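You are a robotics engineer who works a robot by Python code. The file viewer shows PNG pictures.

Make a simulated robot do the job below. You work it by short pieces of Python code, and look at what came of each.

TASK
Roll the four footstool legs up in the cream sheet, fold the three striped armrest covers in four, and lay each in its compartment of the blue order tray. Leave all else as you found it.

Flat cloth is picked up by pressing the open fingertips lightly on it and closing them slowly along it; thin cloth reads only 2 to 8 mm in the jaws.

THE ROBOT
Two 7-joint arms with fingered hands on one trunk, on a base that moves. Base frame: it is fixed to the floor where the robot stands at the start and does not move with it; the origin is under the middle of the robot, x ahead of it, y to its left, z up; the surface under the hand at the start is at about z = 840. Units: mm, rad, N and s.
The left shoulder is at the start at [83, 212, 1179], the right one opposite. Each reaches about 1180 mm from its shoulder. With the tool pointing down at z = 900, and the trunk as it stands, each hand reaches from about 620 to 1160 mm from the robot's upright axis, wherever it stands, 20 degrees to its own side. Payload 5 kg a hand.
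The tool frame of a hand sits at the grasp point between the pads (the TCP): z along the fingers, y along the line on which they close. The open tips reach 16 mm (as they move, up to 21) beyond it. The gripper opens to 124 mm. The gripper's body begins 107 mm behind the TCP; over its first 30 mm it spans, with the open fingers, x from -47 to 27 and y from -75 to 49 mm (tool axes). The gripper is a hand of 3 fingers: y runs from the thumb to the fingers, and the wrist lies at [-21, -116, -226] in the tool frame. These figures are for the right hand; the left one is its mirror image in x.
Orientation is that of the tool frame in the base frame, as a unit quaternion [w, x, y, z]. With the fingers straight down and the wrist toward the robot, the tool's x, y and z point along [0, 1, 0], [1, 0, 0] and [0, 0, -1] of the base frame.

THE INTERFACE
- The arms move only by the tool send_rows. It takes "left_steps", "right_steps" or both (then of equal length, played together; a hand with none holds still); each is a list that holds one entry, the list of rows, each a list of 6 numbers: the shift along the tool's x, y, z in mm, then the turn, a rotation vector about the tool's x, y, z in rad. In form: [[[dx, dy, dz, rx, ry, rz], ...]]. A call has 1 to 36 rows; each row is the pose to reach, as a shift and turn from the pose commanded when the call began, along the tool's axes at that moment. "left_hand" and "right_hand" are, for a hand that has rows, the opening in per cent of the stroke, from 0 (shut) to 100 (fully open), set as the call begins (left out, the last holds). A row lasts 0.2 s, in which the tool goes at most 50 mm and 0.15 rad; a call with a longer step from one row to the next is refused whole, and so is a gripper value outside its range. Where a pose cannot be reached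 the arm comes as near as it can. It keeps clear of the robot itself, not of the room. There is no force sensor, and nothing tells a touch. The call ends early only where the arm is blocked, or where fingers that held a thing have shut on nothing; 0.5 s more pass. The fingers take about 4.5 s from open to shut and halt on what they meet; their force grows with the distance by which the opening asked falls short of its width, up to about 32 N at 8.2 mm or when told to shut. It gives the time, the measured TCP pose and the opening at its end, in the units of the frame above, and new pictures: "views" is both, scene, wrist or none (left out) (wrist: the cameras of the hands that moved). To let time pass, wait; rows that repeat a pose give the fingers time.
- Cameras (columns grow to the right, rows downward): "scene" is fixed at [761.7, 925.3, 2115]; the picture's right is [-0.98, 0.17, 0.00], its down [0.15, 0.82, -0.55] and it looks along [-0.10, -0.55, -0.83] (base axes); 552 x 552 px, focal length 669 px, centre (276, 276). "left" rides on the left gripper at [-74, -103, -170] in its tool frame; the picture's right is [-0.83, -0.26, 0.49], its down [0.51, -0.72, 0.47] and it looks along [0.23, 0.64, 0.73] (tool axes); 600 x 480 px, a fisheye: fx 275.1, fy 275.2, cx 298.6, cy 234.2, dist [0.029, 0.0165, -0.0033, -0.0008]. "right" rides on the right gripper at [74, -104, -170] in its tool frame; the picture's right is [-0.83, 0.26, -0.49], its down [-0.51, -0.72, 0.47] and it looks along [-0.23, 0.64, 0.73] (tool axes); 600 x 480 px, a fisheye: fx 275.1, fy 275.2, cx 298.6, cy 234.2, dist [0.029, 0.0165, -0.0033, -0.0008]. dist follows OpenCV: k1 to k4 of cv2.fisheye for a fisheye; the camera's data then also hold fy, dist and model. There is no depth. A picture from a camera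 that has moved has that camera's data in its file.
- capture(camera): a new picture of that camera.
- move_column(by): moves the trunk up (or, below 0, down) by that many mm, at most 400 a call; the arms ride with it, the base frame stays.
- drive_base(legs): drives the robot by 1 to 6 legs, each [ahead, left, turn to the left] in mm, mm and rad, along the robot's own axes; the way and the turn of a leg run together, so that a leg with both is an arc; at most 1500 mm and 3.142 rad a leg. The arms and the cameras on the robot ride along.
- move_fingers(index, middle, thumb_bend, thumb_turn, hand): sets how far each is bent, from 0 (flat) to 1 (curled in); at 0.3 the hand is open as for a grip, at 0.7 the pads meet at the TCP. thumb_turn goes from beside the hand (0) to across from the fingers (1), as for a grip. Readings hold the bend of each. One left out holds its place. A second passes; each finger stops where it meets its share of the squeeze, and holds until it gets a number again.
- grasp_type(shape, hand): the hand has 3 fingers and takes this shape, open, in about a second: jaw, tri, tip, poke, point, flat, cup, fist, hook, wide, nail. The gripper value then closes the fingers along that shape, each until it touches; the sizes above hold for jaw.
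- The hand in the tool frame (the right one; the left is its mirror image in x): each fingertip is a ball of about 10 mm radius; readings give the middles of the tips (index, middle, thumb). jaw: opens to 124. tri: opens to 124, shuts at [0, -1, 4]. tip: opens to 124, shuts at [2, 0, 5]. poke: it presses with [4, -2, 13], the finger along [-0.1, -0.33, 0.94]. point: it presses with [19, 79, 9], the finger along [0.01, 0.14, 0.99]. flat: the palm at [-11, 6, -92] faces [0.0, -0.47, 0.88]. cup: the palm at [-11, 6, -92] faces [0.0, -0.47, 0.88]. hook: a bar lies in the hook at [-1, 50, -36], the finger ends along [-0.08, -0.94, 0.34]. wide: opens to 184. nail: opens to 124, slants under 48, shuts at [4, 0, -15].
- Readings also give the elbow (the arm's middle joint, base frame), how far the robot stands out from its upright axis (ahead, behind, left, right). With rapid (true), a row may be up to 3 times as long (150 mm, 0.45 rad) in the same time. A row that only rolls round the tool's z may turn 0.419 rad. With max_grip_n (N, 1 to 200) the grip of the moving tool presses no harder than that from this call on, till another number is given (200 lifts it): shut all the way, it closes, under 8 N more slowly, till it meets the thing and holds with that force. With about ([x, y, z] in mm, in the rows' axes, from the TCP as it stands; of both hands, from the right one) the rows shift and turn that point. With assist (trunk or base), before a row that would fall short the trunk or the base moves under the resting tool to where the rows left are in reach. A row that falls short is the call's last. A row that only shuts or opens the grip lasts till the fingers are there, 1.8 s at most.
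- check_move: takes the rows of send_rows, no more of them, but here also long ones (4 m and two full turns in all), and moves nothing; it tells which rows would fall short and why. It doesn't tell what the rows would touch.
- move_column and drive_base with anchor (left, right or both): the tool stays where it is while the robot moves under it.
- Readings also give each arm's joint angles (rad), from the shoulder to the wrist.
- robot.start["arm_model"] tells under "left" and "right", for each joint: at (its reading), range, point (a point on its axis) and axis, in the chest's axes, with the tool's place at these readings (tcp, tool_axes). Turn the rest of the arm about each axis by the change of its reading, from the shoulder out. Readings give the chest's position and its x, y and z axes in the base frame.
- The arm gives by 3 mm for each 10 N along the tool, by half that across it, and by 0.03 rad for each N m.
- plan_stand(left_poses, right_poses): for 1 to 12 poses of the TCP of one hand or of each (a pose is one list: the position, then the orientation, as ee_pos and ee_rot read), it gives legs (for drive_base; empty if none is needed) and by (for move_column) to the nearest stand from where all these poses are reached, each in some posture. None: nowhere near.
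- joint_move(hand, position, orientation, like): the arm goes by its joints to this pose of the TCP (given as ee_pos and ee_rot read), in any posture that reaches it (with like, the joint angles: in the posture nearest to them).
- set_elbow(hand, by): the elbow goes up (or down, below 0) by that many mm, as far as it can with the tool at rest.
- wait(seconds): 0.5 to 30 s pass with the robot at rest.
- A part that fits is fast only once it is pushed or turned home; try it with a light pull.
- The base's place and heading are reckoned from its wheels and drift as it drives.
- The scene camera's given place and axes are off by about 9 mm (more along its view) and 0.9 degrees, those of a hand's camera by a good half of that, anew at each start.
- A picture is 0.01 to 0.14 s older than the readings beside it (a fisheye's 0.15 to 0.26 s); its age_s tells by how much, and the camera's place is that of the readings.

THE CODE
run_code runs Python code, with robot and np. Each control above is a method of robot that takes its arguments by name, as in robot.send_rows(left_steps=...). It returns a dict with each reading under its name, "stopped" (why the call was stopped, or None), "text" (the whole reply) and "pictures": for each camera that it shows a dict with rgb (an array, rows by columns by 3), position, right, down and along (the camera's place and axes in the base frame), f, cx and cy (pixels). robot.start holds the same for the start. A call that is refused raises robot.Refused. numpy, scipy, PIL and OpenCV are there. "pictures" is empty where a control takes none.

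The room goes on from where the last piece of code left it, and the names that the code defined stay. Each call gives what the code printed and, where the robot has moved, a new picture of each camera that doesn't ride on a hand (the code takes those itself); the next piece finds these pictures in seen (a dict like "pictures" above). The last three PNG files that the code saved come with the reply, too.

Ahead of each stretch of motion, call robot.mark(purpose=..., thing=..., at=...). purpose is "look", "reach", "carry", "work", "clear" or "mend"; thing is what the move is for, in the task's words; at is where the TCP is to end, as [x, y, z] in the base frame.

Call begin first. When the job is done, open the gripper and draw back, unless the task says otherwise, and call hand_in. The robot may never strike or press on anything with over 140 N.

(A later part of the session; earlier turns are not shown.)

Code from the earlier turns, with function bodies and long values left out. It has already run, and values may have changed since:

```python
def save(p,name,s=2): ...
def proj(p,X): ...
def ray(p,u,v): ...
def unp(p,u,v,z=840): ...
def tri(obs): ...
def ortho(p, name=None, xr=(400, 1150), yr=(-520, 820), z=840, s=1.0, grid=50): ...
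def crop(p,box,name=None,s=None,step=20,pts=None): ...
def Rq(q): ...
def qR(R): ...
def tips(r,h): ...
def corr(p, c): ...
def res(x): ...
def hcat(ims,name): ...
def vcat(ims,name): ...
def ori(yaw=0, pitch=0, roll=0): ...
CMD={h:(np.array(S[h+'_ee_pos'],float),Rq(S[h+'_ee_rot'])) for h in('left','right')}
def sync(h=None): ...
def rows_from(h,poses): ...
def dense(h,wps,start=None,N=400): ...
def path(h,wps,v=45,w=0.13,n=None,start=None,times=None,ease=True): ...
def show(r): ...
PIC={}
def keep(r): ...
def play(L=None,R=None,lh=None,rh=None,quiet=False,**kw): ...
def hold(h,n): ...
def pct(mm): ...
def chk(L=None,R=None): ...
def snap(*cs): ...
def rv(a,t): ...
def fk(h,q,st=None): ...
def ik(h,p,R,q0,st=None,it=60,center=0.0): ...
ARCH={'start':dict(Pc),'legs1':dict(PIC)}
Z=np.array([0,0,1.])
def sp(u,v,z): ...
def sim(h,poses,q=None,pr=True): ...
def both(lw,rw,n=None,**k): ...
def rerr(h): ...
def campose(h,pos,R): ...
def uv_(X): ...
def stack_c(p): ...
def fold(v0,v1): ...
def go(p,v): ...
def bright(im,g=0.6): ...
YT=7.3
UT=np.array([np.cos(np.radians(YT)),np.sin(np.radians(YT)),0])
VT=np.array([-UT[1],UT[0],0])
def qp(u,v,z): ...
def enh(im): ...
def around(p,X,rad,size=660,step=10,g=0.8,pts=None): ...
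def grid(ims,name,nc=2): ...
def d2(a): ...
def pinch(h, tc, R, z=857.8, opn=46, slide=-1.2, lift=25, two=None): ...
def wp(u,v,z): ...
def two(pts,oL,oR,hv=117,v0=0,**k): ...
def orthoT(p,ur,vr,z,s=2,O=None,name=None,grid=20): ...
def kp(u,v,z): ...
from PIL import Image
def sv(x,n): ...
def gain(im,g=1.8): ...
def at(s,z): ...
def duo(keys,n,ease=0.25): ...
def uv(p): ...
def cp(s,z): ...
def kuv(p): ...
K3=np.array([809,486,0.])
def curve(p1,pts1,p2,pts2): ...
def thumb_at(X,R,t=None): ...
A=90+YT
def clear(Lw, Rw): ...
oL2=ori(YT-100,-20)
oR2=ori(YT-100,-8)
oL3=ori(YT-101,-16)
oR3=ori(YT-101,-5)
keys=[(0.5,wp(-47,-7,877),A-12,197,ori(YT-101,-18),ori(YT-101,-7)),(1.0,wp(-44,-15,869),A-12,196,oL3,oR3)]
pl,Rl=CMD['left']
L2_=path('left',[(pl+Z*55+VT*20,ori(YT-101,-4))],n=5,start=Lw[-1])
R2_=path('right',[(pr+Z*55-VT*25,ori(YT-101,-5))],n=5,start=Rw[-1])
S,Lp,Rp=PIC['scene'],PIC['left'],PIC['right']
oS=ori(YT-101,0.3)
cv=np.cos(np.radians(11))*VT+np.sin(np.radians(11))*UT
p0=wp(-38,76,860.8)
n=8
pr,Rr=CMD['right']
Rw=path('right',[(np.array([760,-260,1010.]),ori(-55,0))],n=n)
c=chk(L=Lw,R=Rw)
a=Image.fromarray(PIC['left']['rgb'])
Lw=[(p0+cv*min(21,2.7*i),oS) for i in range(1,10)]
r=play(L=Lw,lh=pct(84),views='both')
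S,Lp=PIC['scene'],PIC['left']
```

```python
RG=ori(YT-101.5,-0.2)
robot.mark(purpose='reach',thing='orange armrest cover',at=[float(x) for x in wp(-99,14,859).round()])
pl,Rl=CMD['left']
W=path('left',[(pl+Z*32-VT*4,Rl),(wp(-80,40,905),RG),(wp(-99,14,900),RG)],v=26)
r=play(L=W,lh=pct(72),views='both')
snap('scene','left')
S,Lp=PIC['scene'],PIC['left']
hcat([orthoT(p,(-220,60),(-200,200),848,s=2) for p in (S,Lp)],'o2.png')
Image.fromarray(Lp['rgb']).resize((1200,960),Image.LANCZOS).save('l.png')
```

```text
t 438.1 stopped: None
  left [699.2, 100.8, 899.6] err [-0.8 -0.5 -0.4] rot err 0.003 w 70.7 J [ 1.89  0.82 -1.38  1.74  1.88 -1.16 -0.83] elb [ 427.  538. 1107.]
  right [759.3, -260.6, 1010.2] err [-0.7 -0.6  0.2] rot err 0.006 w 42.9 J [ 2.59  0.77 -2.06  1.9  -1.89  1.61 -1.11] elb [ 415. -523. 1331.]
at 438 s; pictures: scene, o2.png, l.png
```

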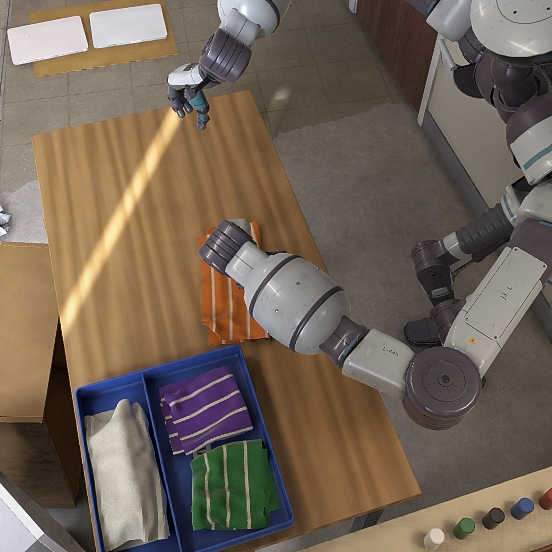

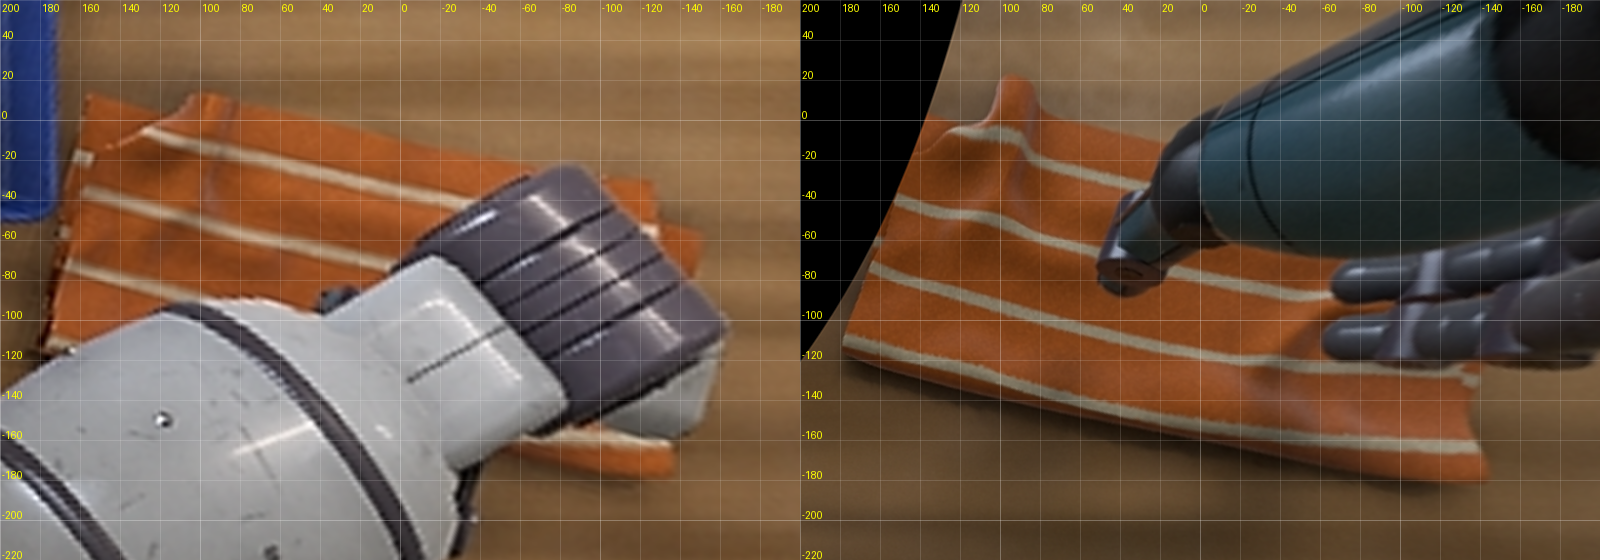

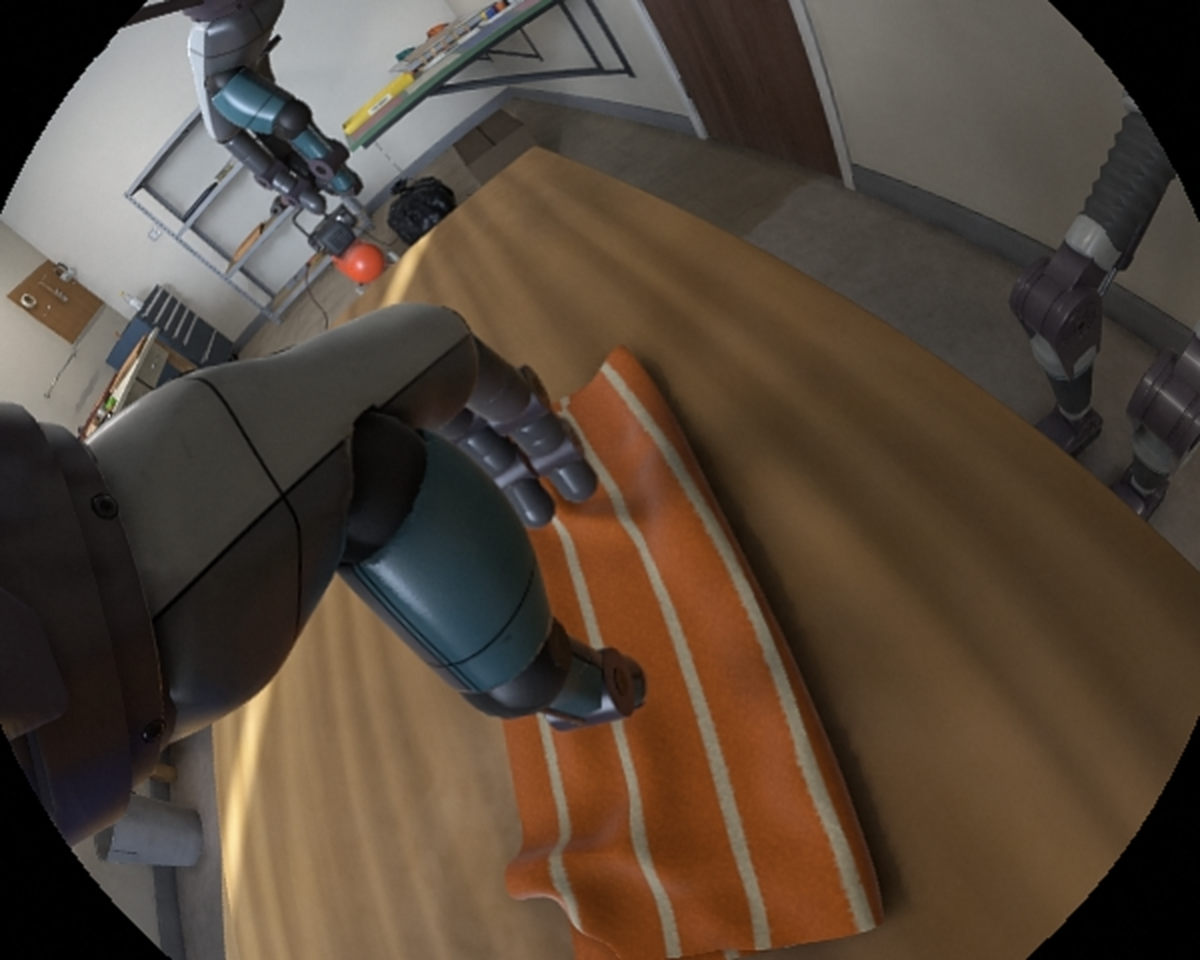

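```python
tc=wp(-98,16,0)
ims=pinch('left',tc[:2],RG,z=858.3,opn=72,slide=0)
robot.mark(purpose='work',thing='orange armrest cover',at=[float(tc[0]),float(tc[1]),1035.])
p=CMD['left'][0].copy()
r=play(L=path('left',[(np.array([p[0],p[1],920.]),RG),(np.array([p[0]+8,p[1]+8,1040.]),ori(YT-93,0))],v=24),views='both')
snap('scene','left','right')
S,Lp,Rp=PIC['scene'],PIC['left'],PIC['right']
hcat([i.crop((170,150,470,480)).resize((600,660),Image.LANCZOS) for i in list(ims)+[Image.fromarray(PIC['left']['rgb'])]],'a.png')
crop(S,(170,200,310,340),s=6).save('b.png')
Image.fromarray(Rp['rgb']).resize((1200,960),Image.LANCZOS).save('r.png')
```

```text
down [700.0, 102.8, 860.0] [855.3 855.  857.2] [-0.0034  0.002   0.0007]
shut [699.7, 103.2, 860.4] 0.0 [[-6.5, 7.2, 6.0], [15.0, 4.4, 3.9], [1.1, -13.8, 4.3]]
t 448.3 stopped: None
  left [708.4, 111.3, 1040.1] err [-0.4 -0.1  0.1] rot err 0.004 w 0.0 J [ 2.06  0.84 -1.31  1.75  1.93 -1.25 -0.6 ] elb [ 427.  545. 1169.]
  right [760.0, -260.8, 1010.5] err [ 0.  -0.8  0.5] rot err 0.006 w 42.9 J [ 2.59  0.77 -2.06  1.89 -1.89  1.61 -1.11] elb [ 415. -523. 1331.]
at 449 s; pictures: scene, a.png, b.png, r.png
```

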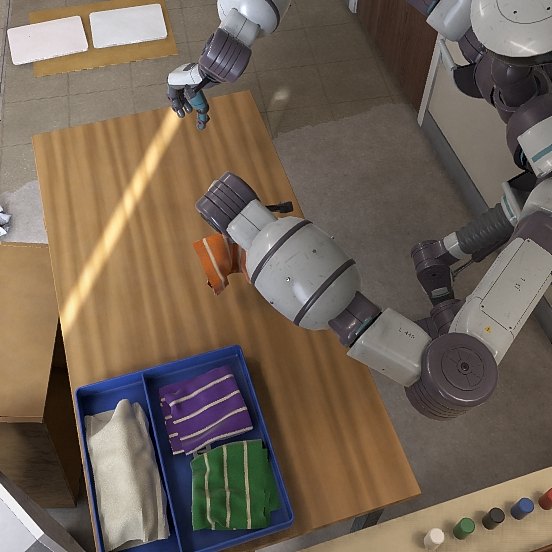

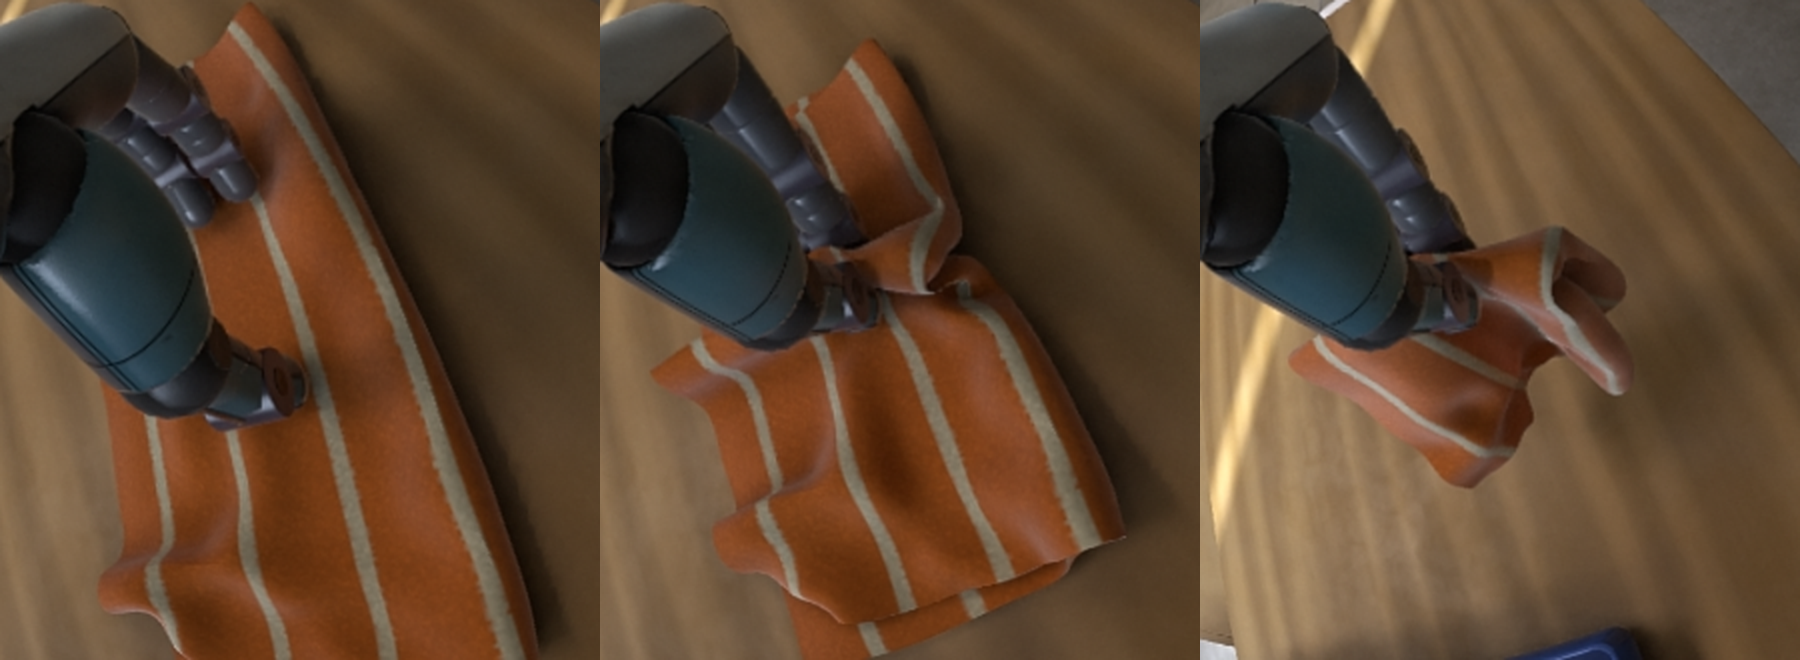

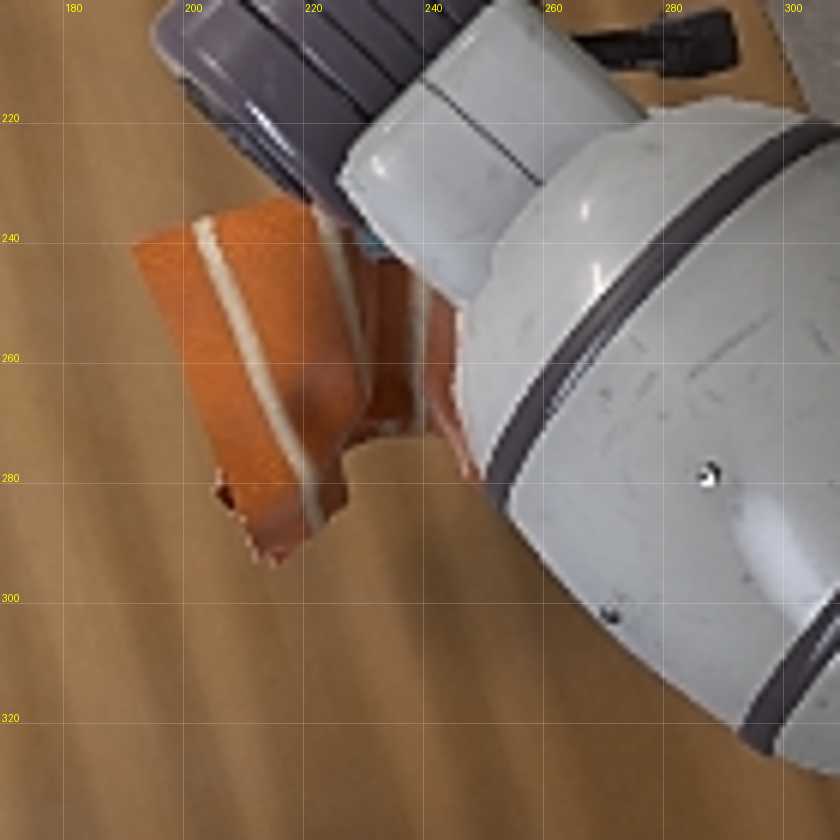

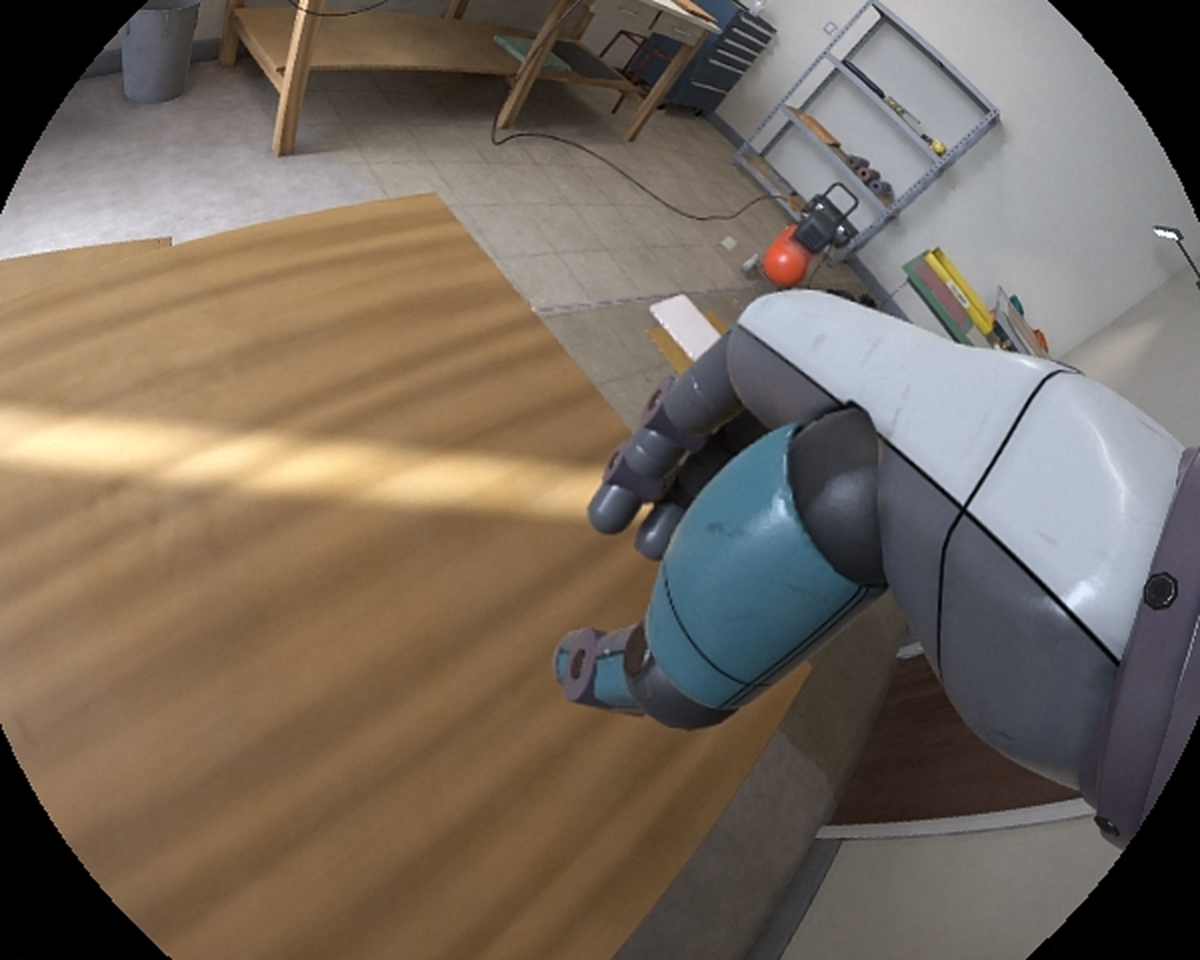

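```python
snap('scene','left'); S,Lp=PIC['scene'],PIC['left']
gain(crop(Lp,(205,245,405,405),s=6),1.5).save('a.png')
gain(crop(S,(185,225,260,300),s=12),1.1).save('b.png')
T=uv(CMD['left'][0])
for nm,s_,l_ in [('ridge far',(191.5,240),(214,329)),('bottom far',(215,293.5),(305,393)),('s1 end',(223,287.5),(326,377)),('s3 end',(239,271),(347,327)),('tube end',(249,279),(378,347))]:
    X,e=tri([(S,*s_),(Lp,*l_)]); print(nm,(uv(X)-T).round(),e)
```

```text
ridge far [86. -6. -4.] [0.3 0.3]
bottom far [  66.   60. -111.] [4.1 4.1]
s1 end [  43.   48. -122.] [0.3 0.3]
s3 end [  -1.    4. -137.] [4. 4.]
tube end [ -19.   39. -132.] [2.8 2.8]
at 452 s; pictures: a.png, b.png
```

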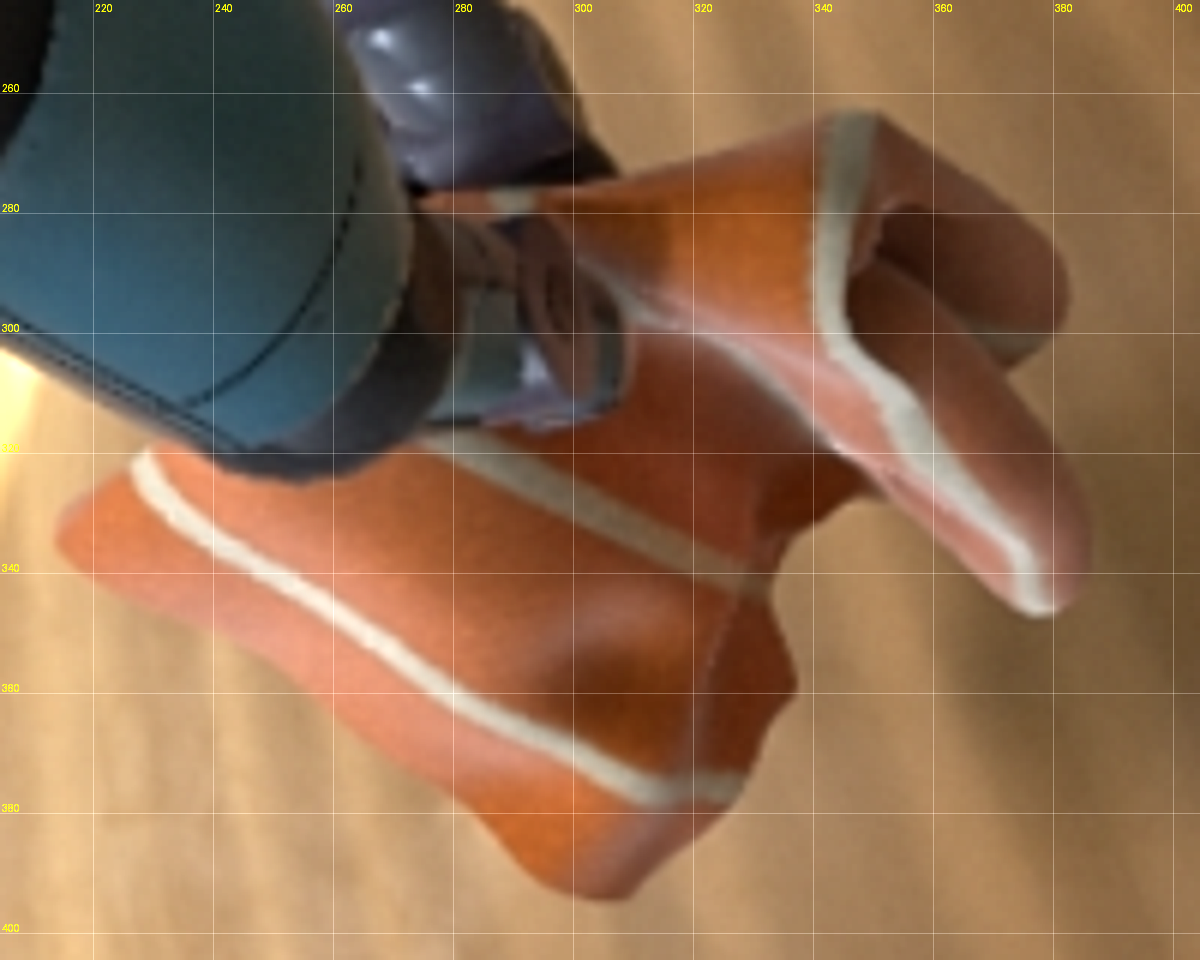

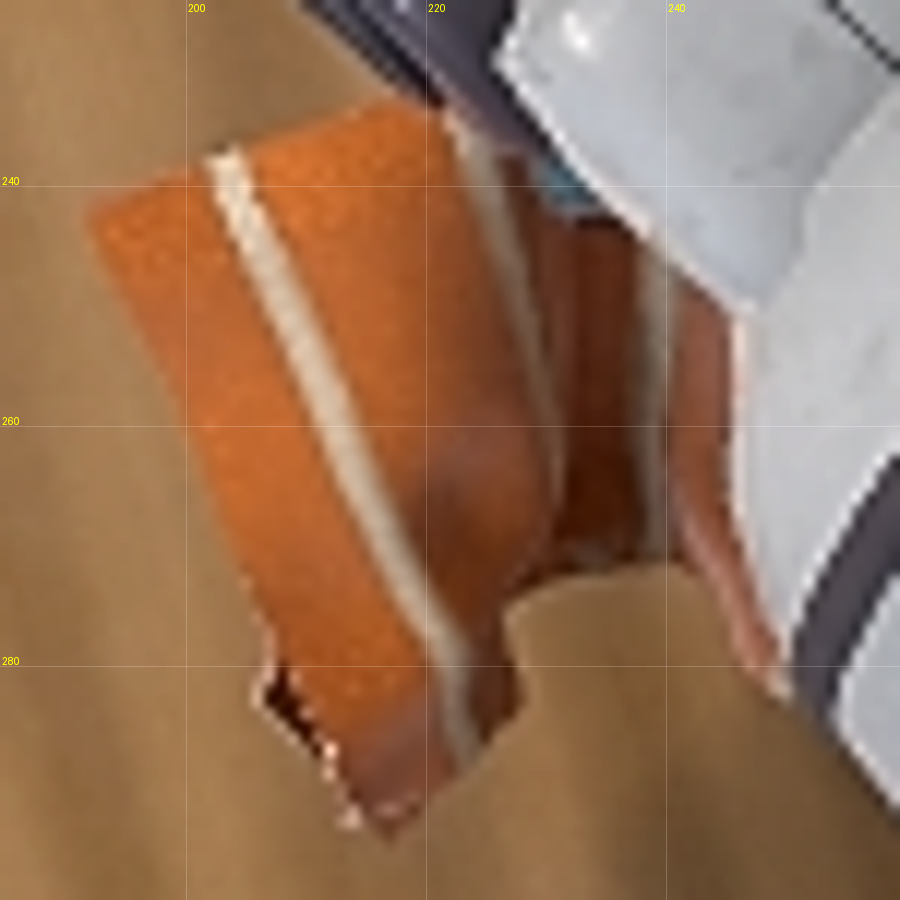

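```python
U=-18; yy=YT-90
robot.mark(purpose='carry',thing='orange armrest cover',at=[float(x) for x in kp(U,-130,899).round()])
W1=path('left',[(kp(U-10,-200,1062),ori(yy,0)),(kp(U,-30,1055),ori(yy,-3)),(kp(U,-4,1028),ori(yy,-6))],v=38)
W2=path('left',[(kp(U,-20,998),ori(yy,-14)),(kp(U,-56,960),ori(yy,-25)),(kp(U,-96,924),ori(yy,-34))],v=20,start=W1[-1])
print(len(W1),len(W2))
c=chk(L=W1+W2); sim('left',W1+W2)
if 'every row' in c['text']:
    r=play(L=W1+W2,views='both')
    snap('scene','left')
    S,Lp=PIC['scene'],PIC['left']
    Image.fromarray(Lp['rgb']).resize((1200,960),Image.LANCZOS).save('l.png')
    crop(S,(120,320,320,540),s=4).save('b.png')
```

```text
13 9
every row is in reach
left fingertips at the last pose, as now bent (base frame): [[797.0, 385.0, 915.0], [818.0, 389.0, 918.0], [802.0, 402.0, 927.0]]
left max err 0.1 0.001 lowest elbow [ 426.  547. 1165.] end q [ 2.07  0.85 -1.5   1.36  1.58 -1.57 -0.93] end elbow [ 426.  547. 1165.]
t 457.3 stopped: None
  left [802.8, 388.2, 923.7] err [-0.5 -0.3 -0.3] rot err 0.005 w 0.0 J [ 2.08  0.85 -1.51  1.36  1.58 -1.57 -0.93] elb [ 427.  546. 1167.]
  right [759.9, -260.7, 1010.1] err [-0.1 -0.7  0.1] rot err 0.006 w 42.9 J [ 2.59  0.77 -2.06  1.89 -1.89  1.61 -1.11] elb [ 416. -522. 1330.]
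at 458 s; pictures: scene, l.png, b.png
```

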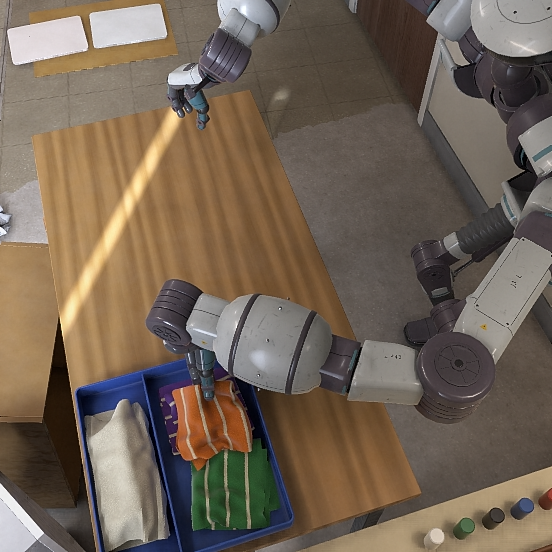

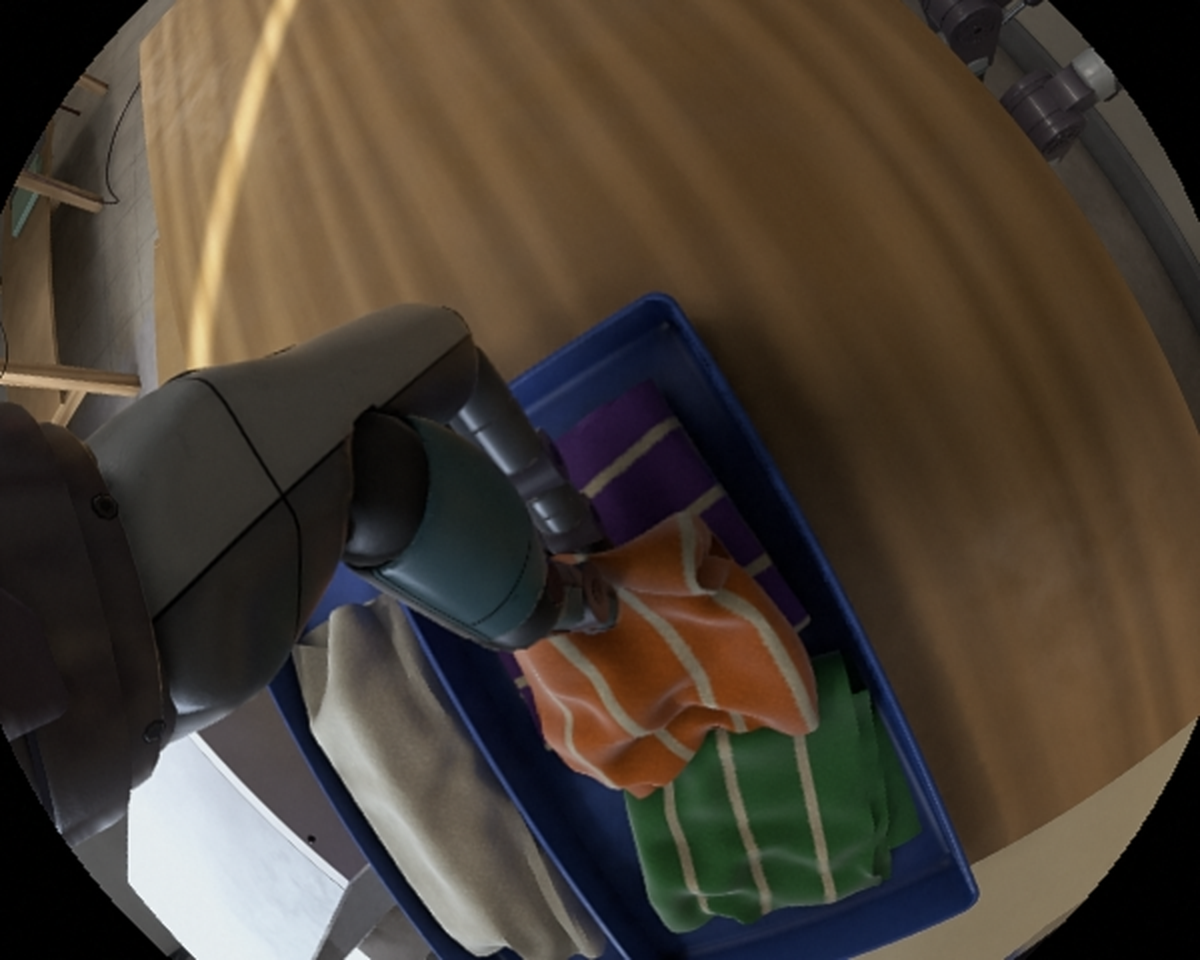

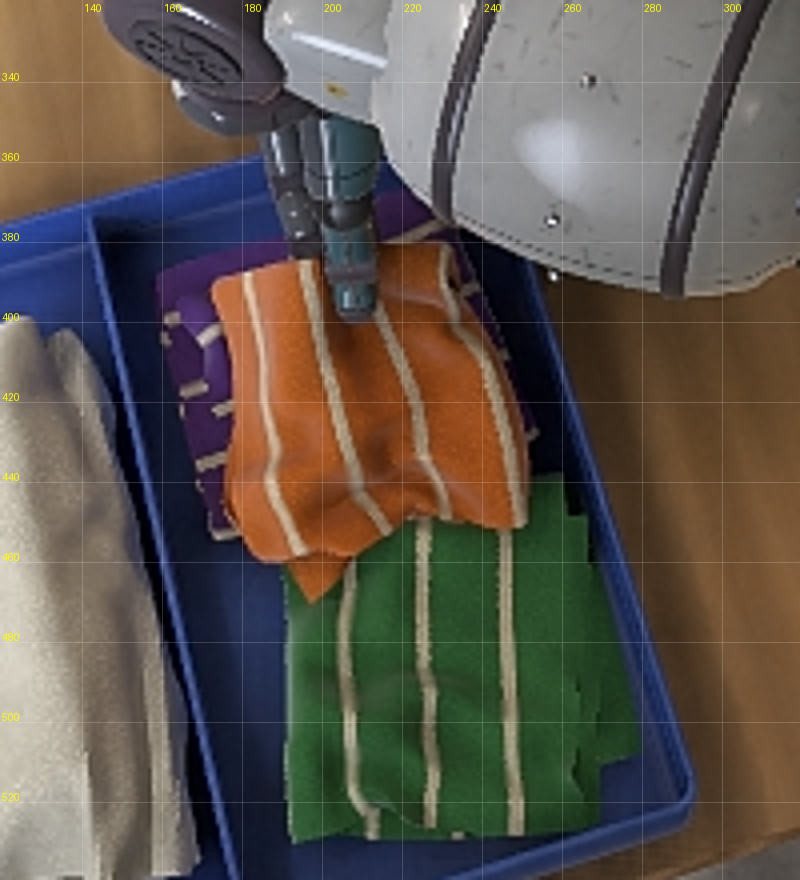

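```python
W=path('left',[(kp(U,-118,908),ori(yy,-32)),(kp(U,-133,897),ori(yy,-26))],v=12)
r=play(L=W,views='wrist',quiet=True)
a=Image.fromarray(PIC['left']['rgb'])
robot.mark(purpose='clear',thing='orange armrest cover',at=[float(x) for x in kp(U-10,-150,975).round()])
W=path('left',[(kp(U,-134,898),ori(yy,-20)),(kp(U,-136,902),ori(yy,-14))],n=6)
W+=path('left',[(kp(U,-144,922),ori(yy,-8)),(kp(U-10,-150,975),ori(yy,0))],v=18,start=W[-1])
r=play(L=W,lh=pct(40),views='both')
snap('scene','left')
S,Lp=PIC['scene'],PIC['left']
Image.fromarray(Lp['rgb']).resize((1200,960),Image.LANCZOS).save('l.png')
crop(S,(120,320,320,540),s=4).save('b.png')
orthoT(Lp,(-115,115),(-200,60),875,s=4,O=K3,name='c.png')
```

```text
t 463.1 stopped: None
  left [799.7, 333.5, 974.8] err [-0.6 -0.2 -0.2] rot err 0.007 w 39.6 J [ 1.96  0.95 -1.27  1.35  2.01 -1.4  -1.07] elb [ 388.  580. 1140.]
  right [759.9, -260.5, 1010.6] err [-0.1 -0.5  0.6] rot err 0.006 w 42.9 J [ 2.59  0.77 -2.06  1.89 -1.89  1.61 -1.11] elb [ 415. -523. 1330.]
at 463 s; pictures: scene, l.png, b.png, c.png
```

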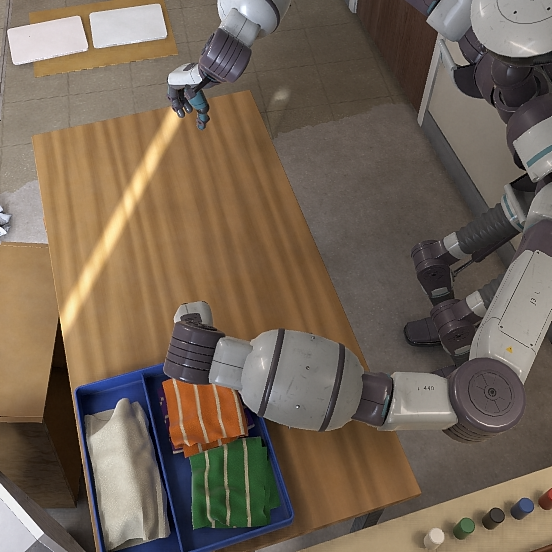

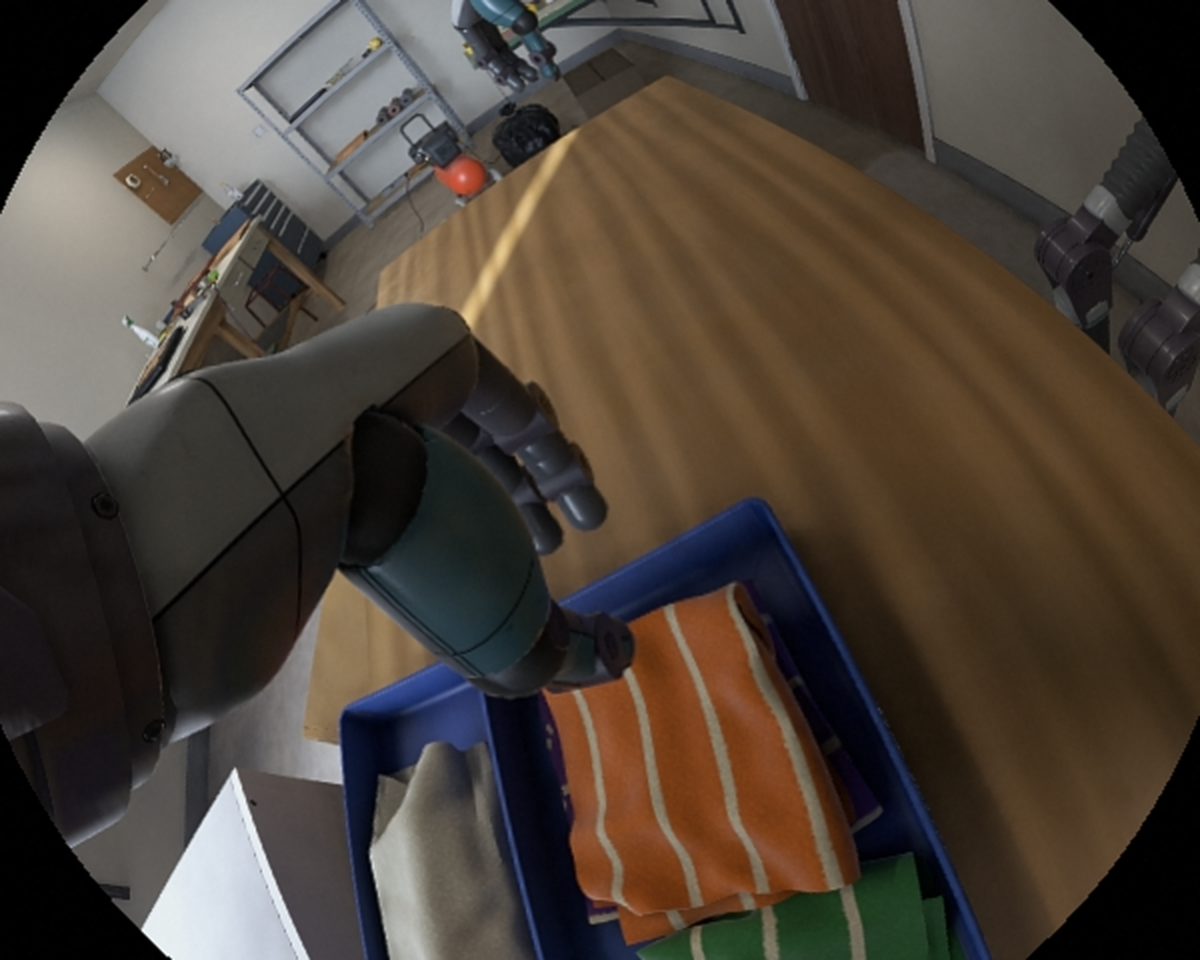

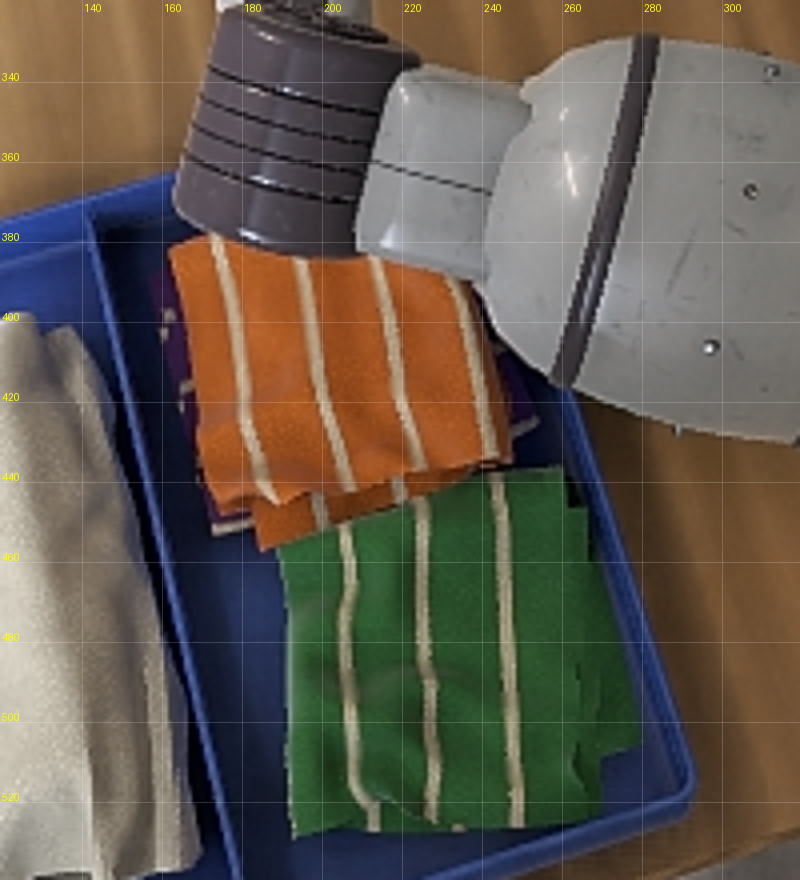

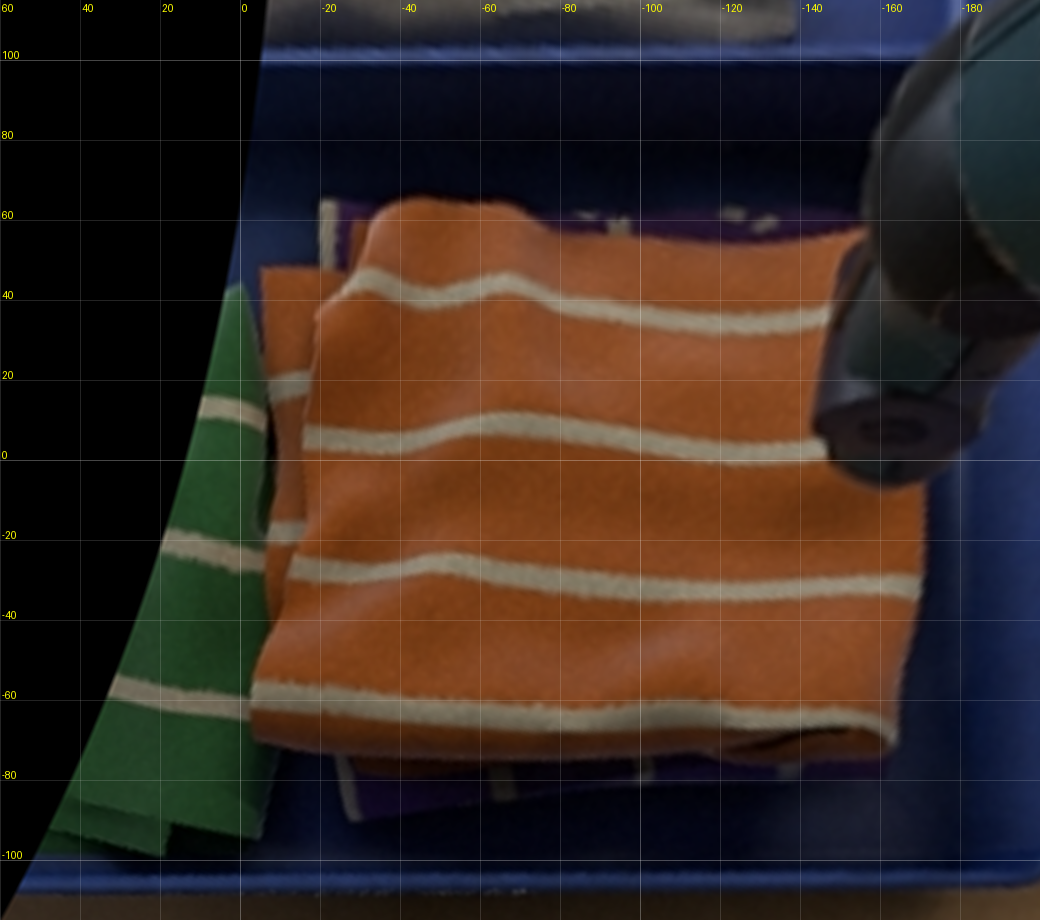

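```python
robot.mark(purpose='clear',thing='blue order tray',at=[700.,200.,1080.])
Lw=path('left',[(np.array([700,200,1080.]),ori(-20,0))],v=40)
Rw=hold('right',len(Lw))
c=chk(L=Lw); sim('left',Lw)
r=play(L=Lw,R=Rw,lh=100,rh=100,views='both')
snap('scene','left')
S,Lp=PIC['scene'],PIC['left']
crop(S,(65,335,305,552),s=5).save('b.png')
Image.fromarray(Lp['rgb']).resize((1200,960),Image.LANCZOS).save('l.png')
st=ARCH['start']
s0=st['scene'] if isinstance(st,dict) and 'scene' in st else robot.start['pictures']['scene']
hcat([Image.fromarray(s0['rgb']).resize((828,828),Image.LANCZOS),Image.fromarray(S['rgb']).resize((828,828),Image.LANCZOS)],'cmp.png')
```

```text
every row is in reach
left fingertips at the last pose, as now bent (base frame): [[725.0, 182.0, 1075.0], [733.0, 204.0, 1075.0], [671.0, 210.0, 1076.0]]
left max err 0.0 0.000 lowest elbow [ 379.  587. 1143.] end q [ 2.19  1.06 -1.37  2.07  1.32 -1.28  0.7 ] end elbow [ 348.  611. 1206.]
t 465.5 stopped: None
  left [699.8, 199.6, 1080.7] err [-0.2 -0.4  0.7] rot err 0.004 w 116.9 J [ 2.17  1.06 -1.35  2.07  1.32 -1.29  0.7 ] elb [ 348.  611. 1203.]
  right [759.9, -260.7, 1010.5] err [-0.1 -0.7  0.5] rot err 0.006 w 118.4 J [ 2.59  0.77 -2.06  1.89 -1.89  1.61 -1.11] elb [ 415. -522. 1331.]
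at 466 s; pictures: scene, b.png, l.png, cmp.png
```

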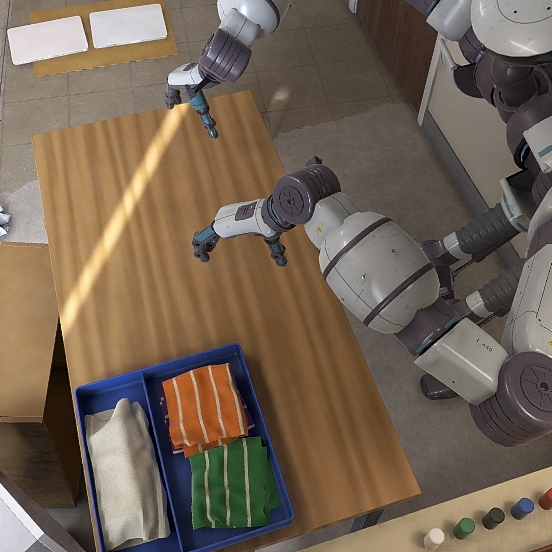

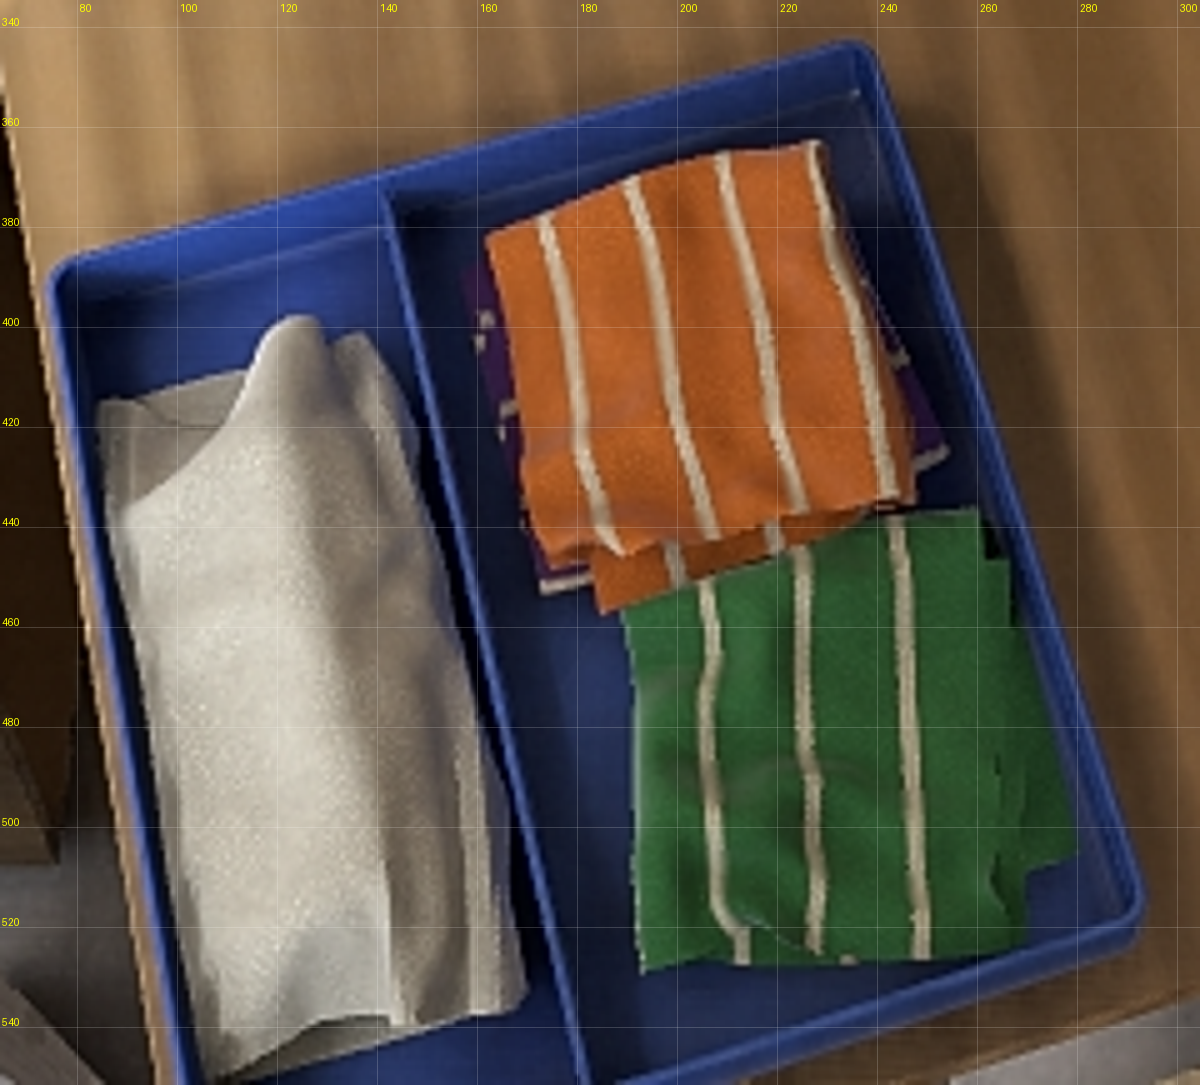

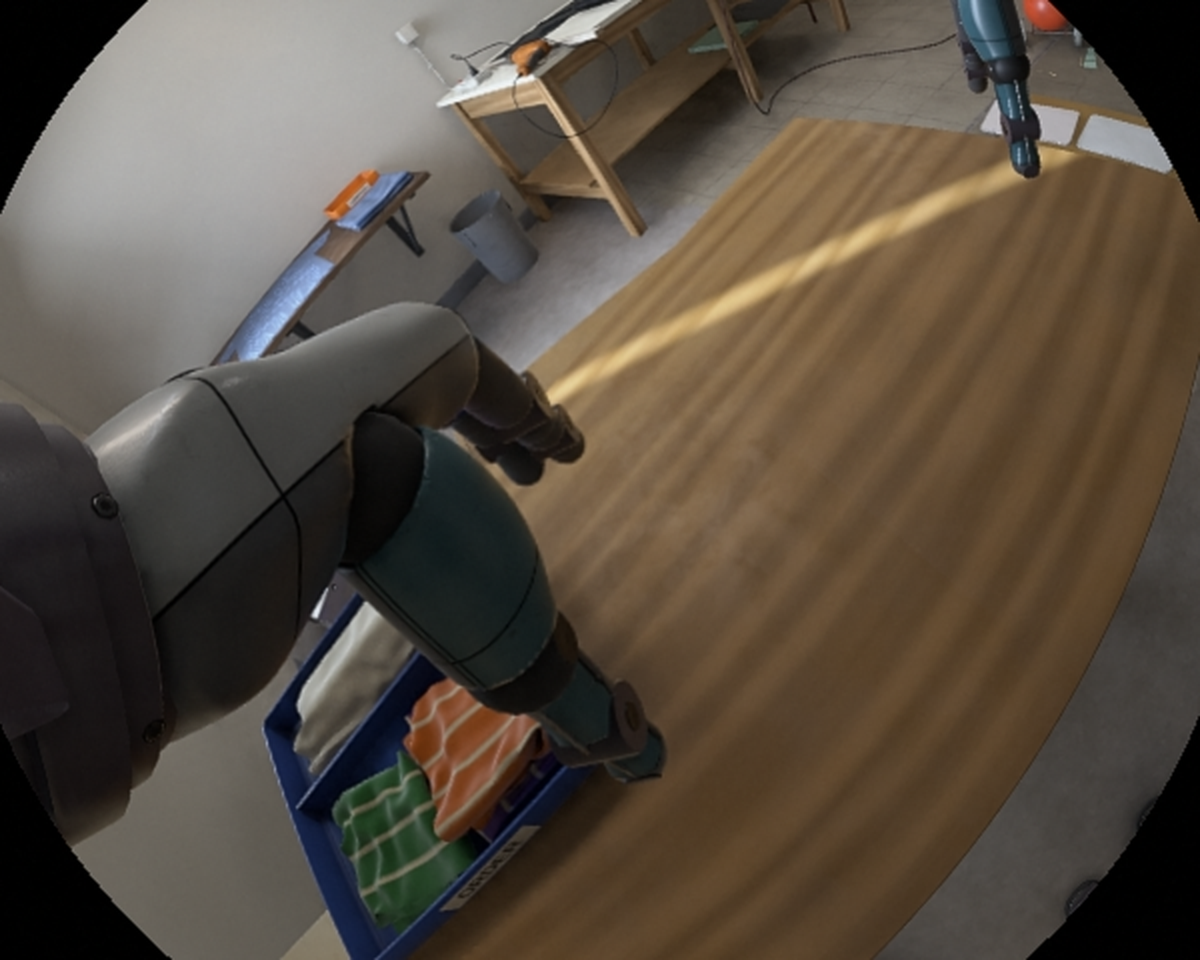

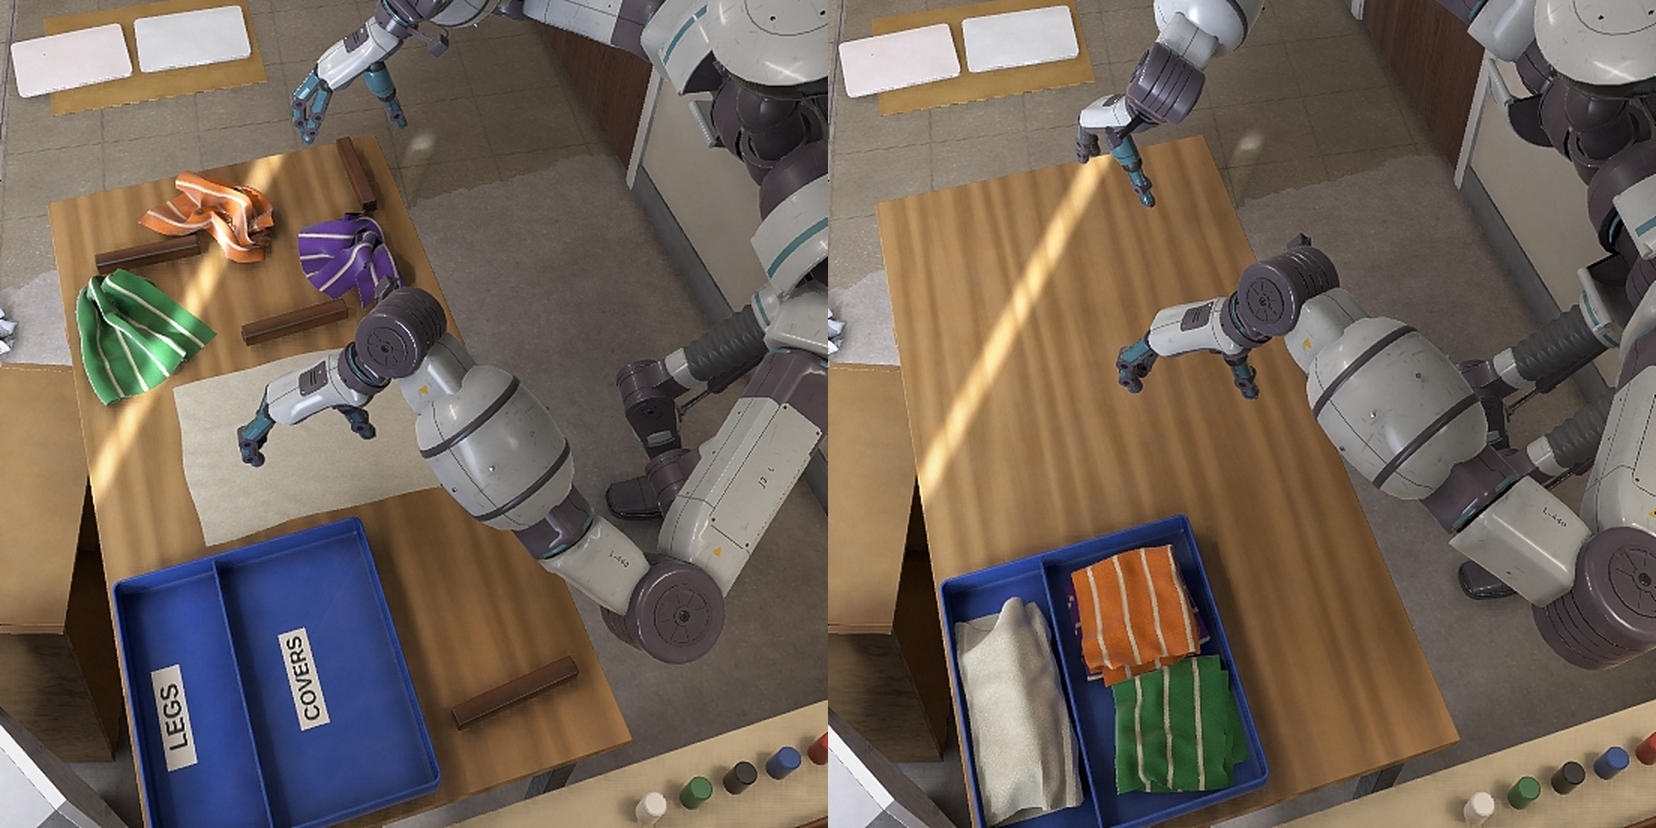

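Request:
hand_in()

```text
Handed in.
```

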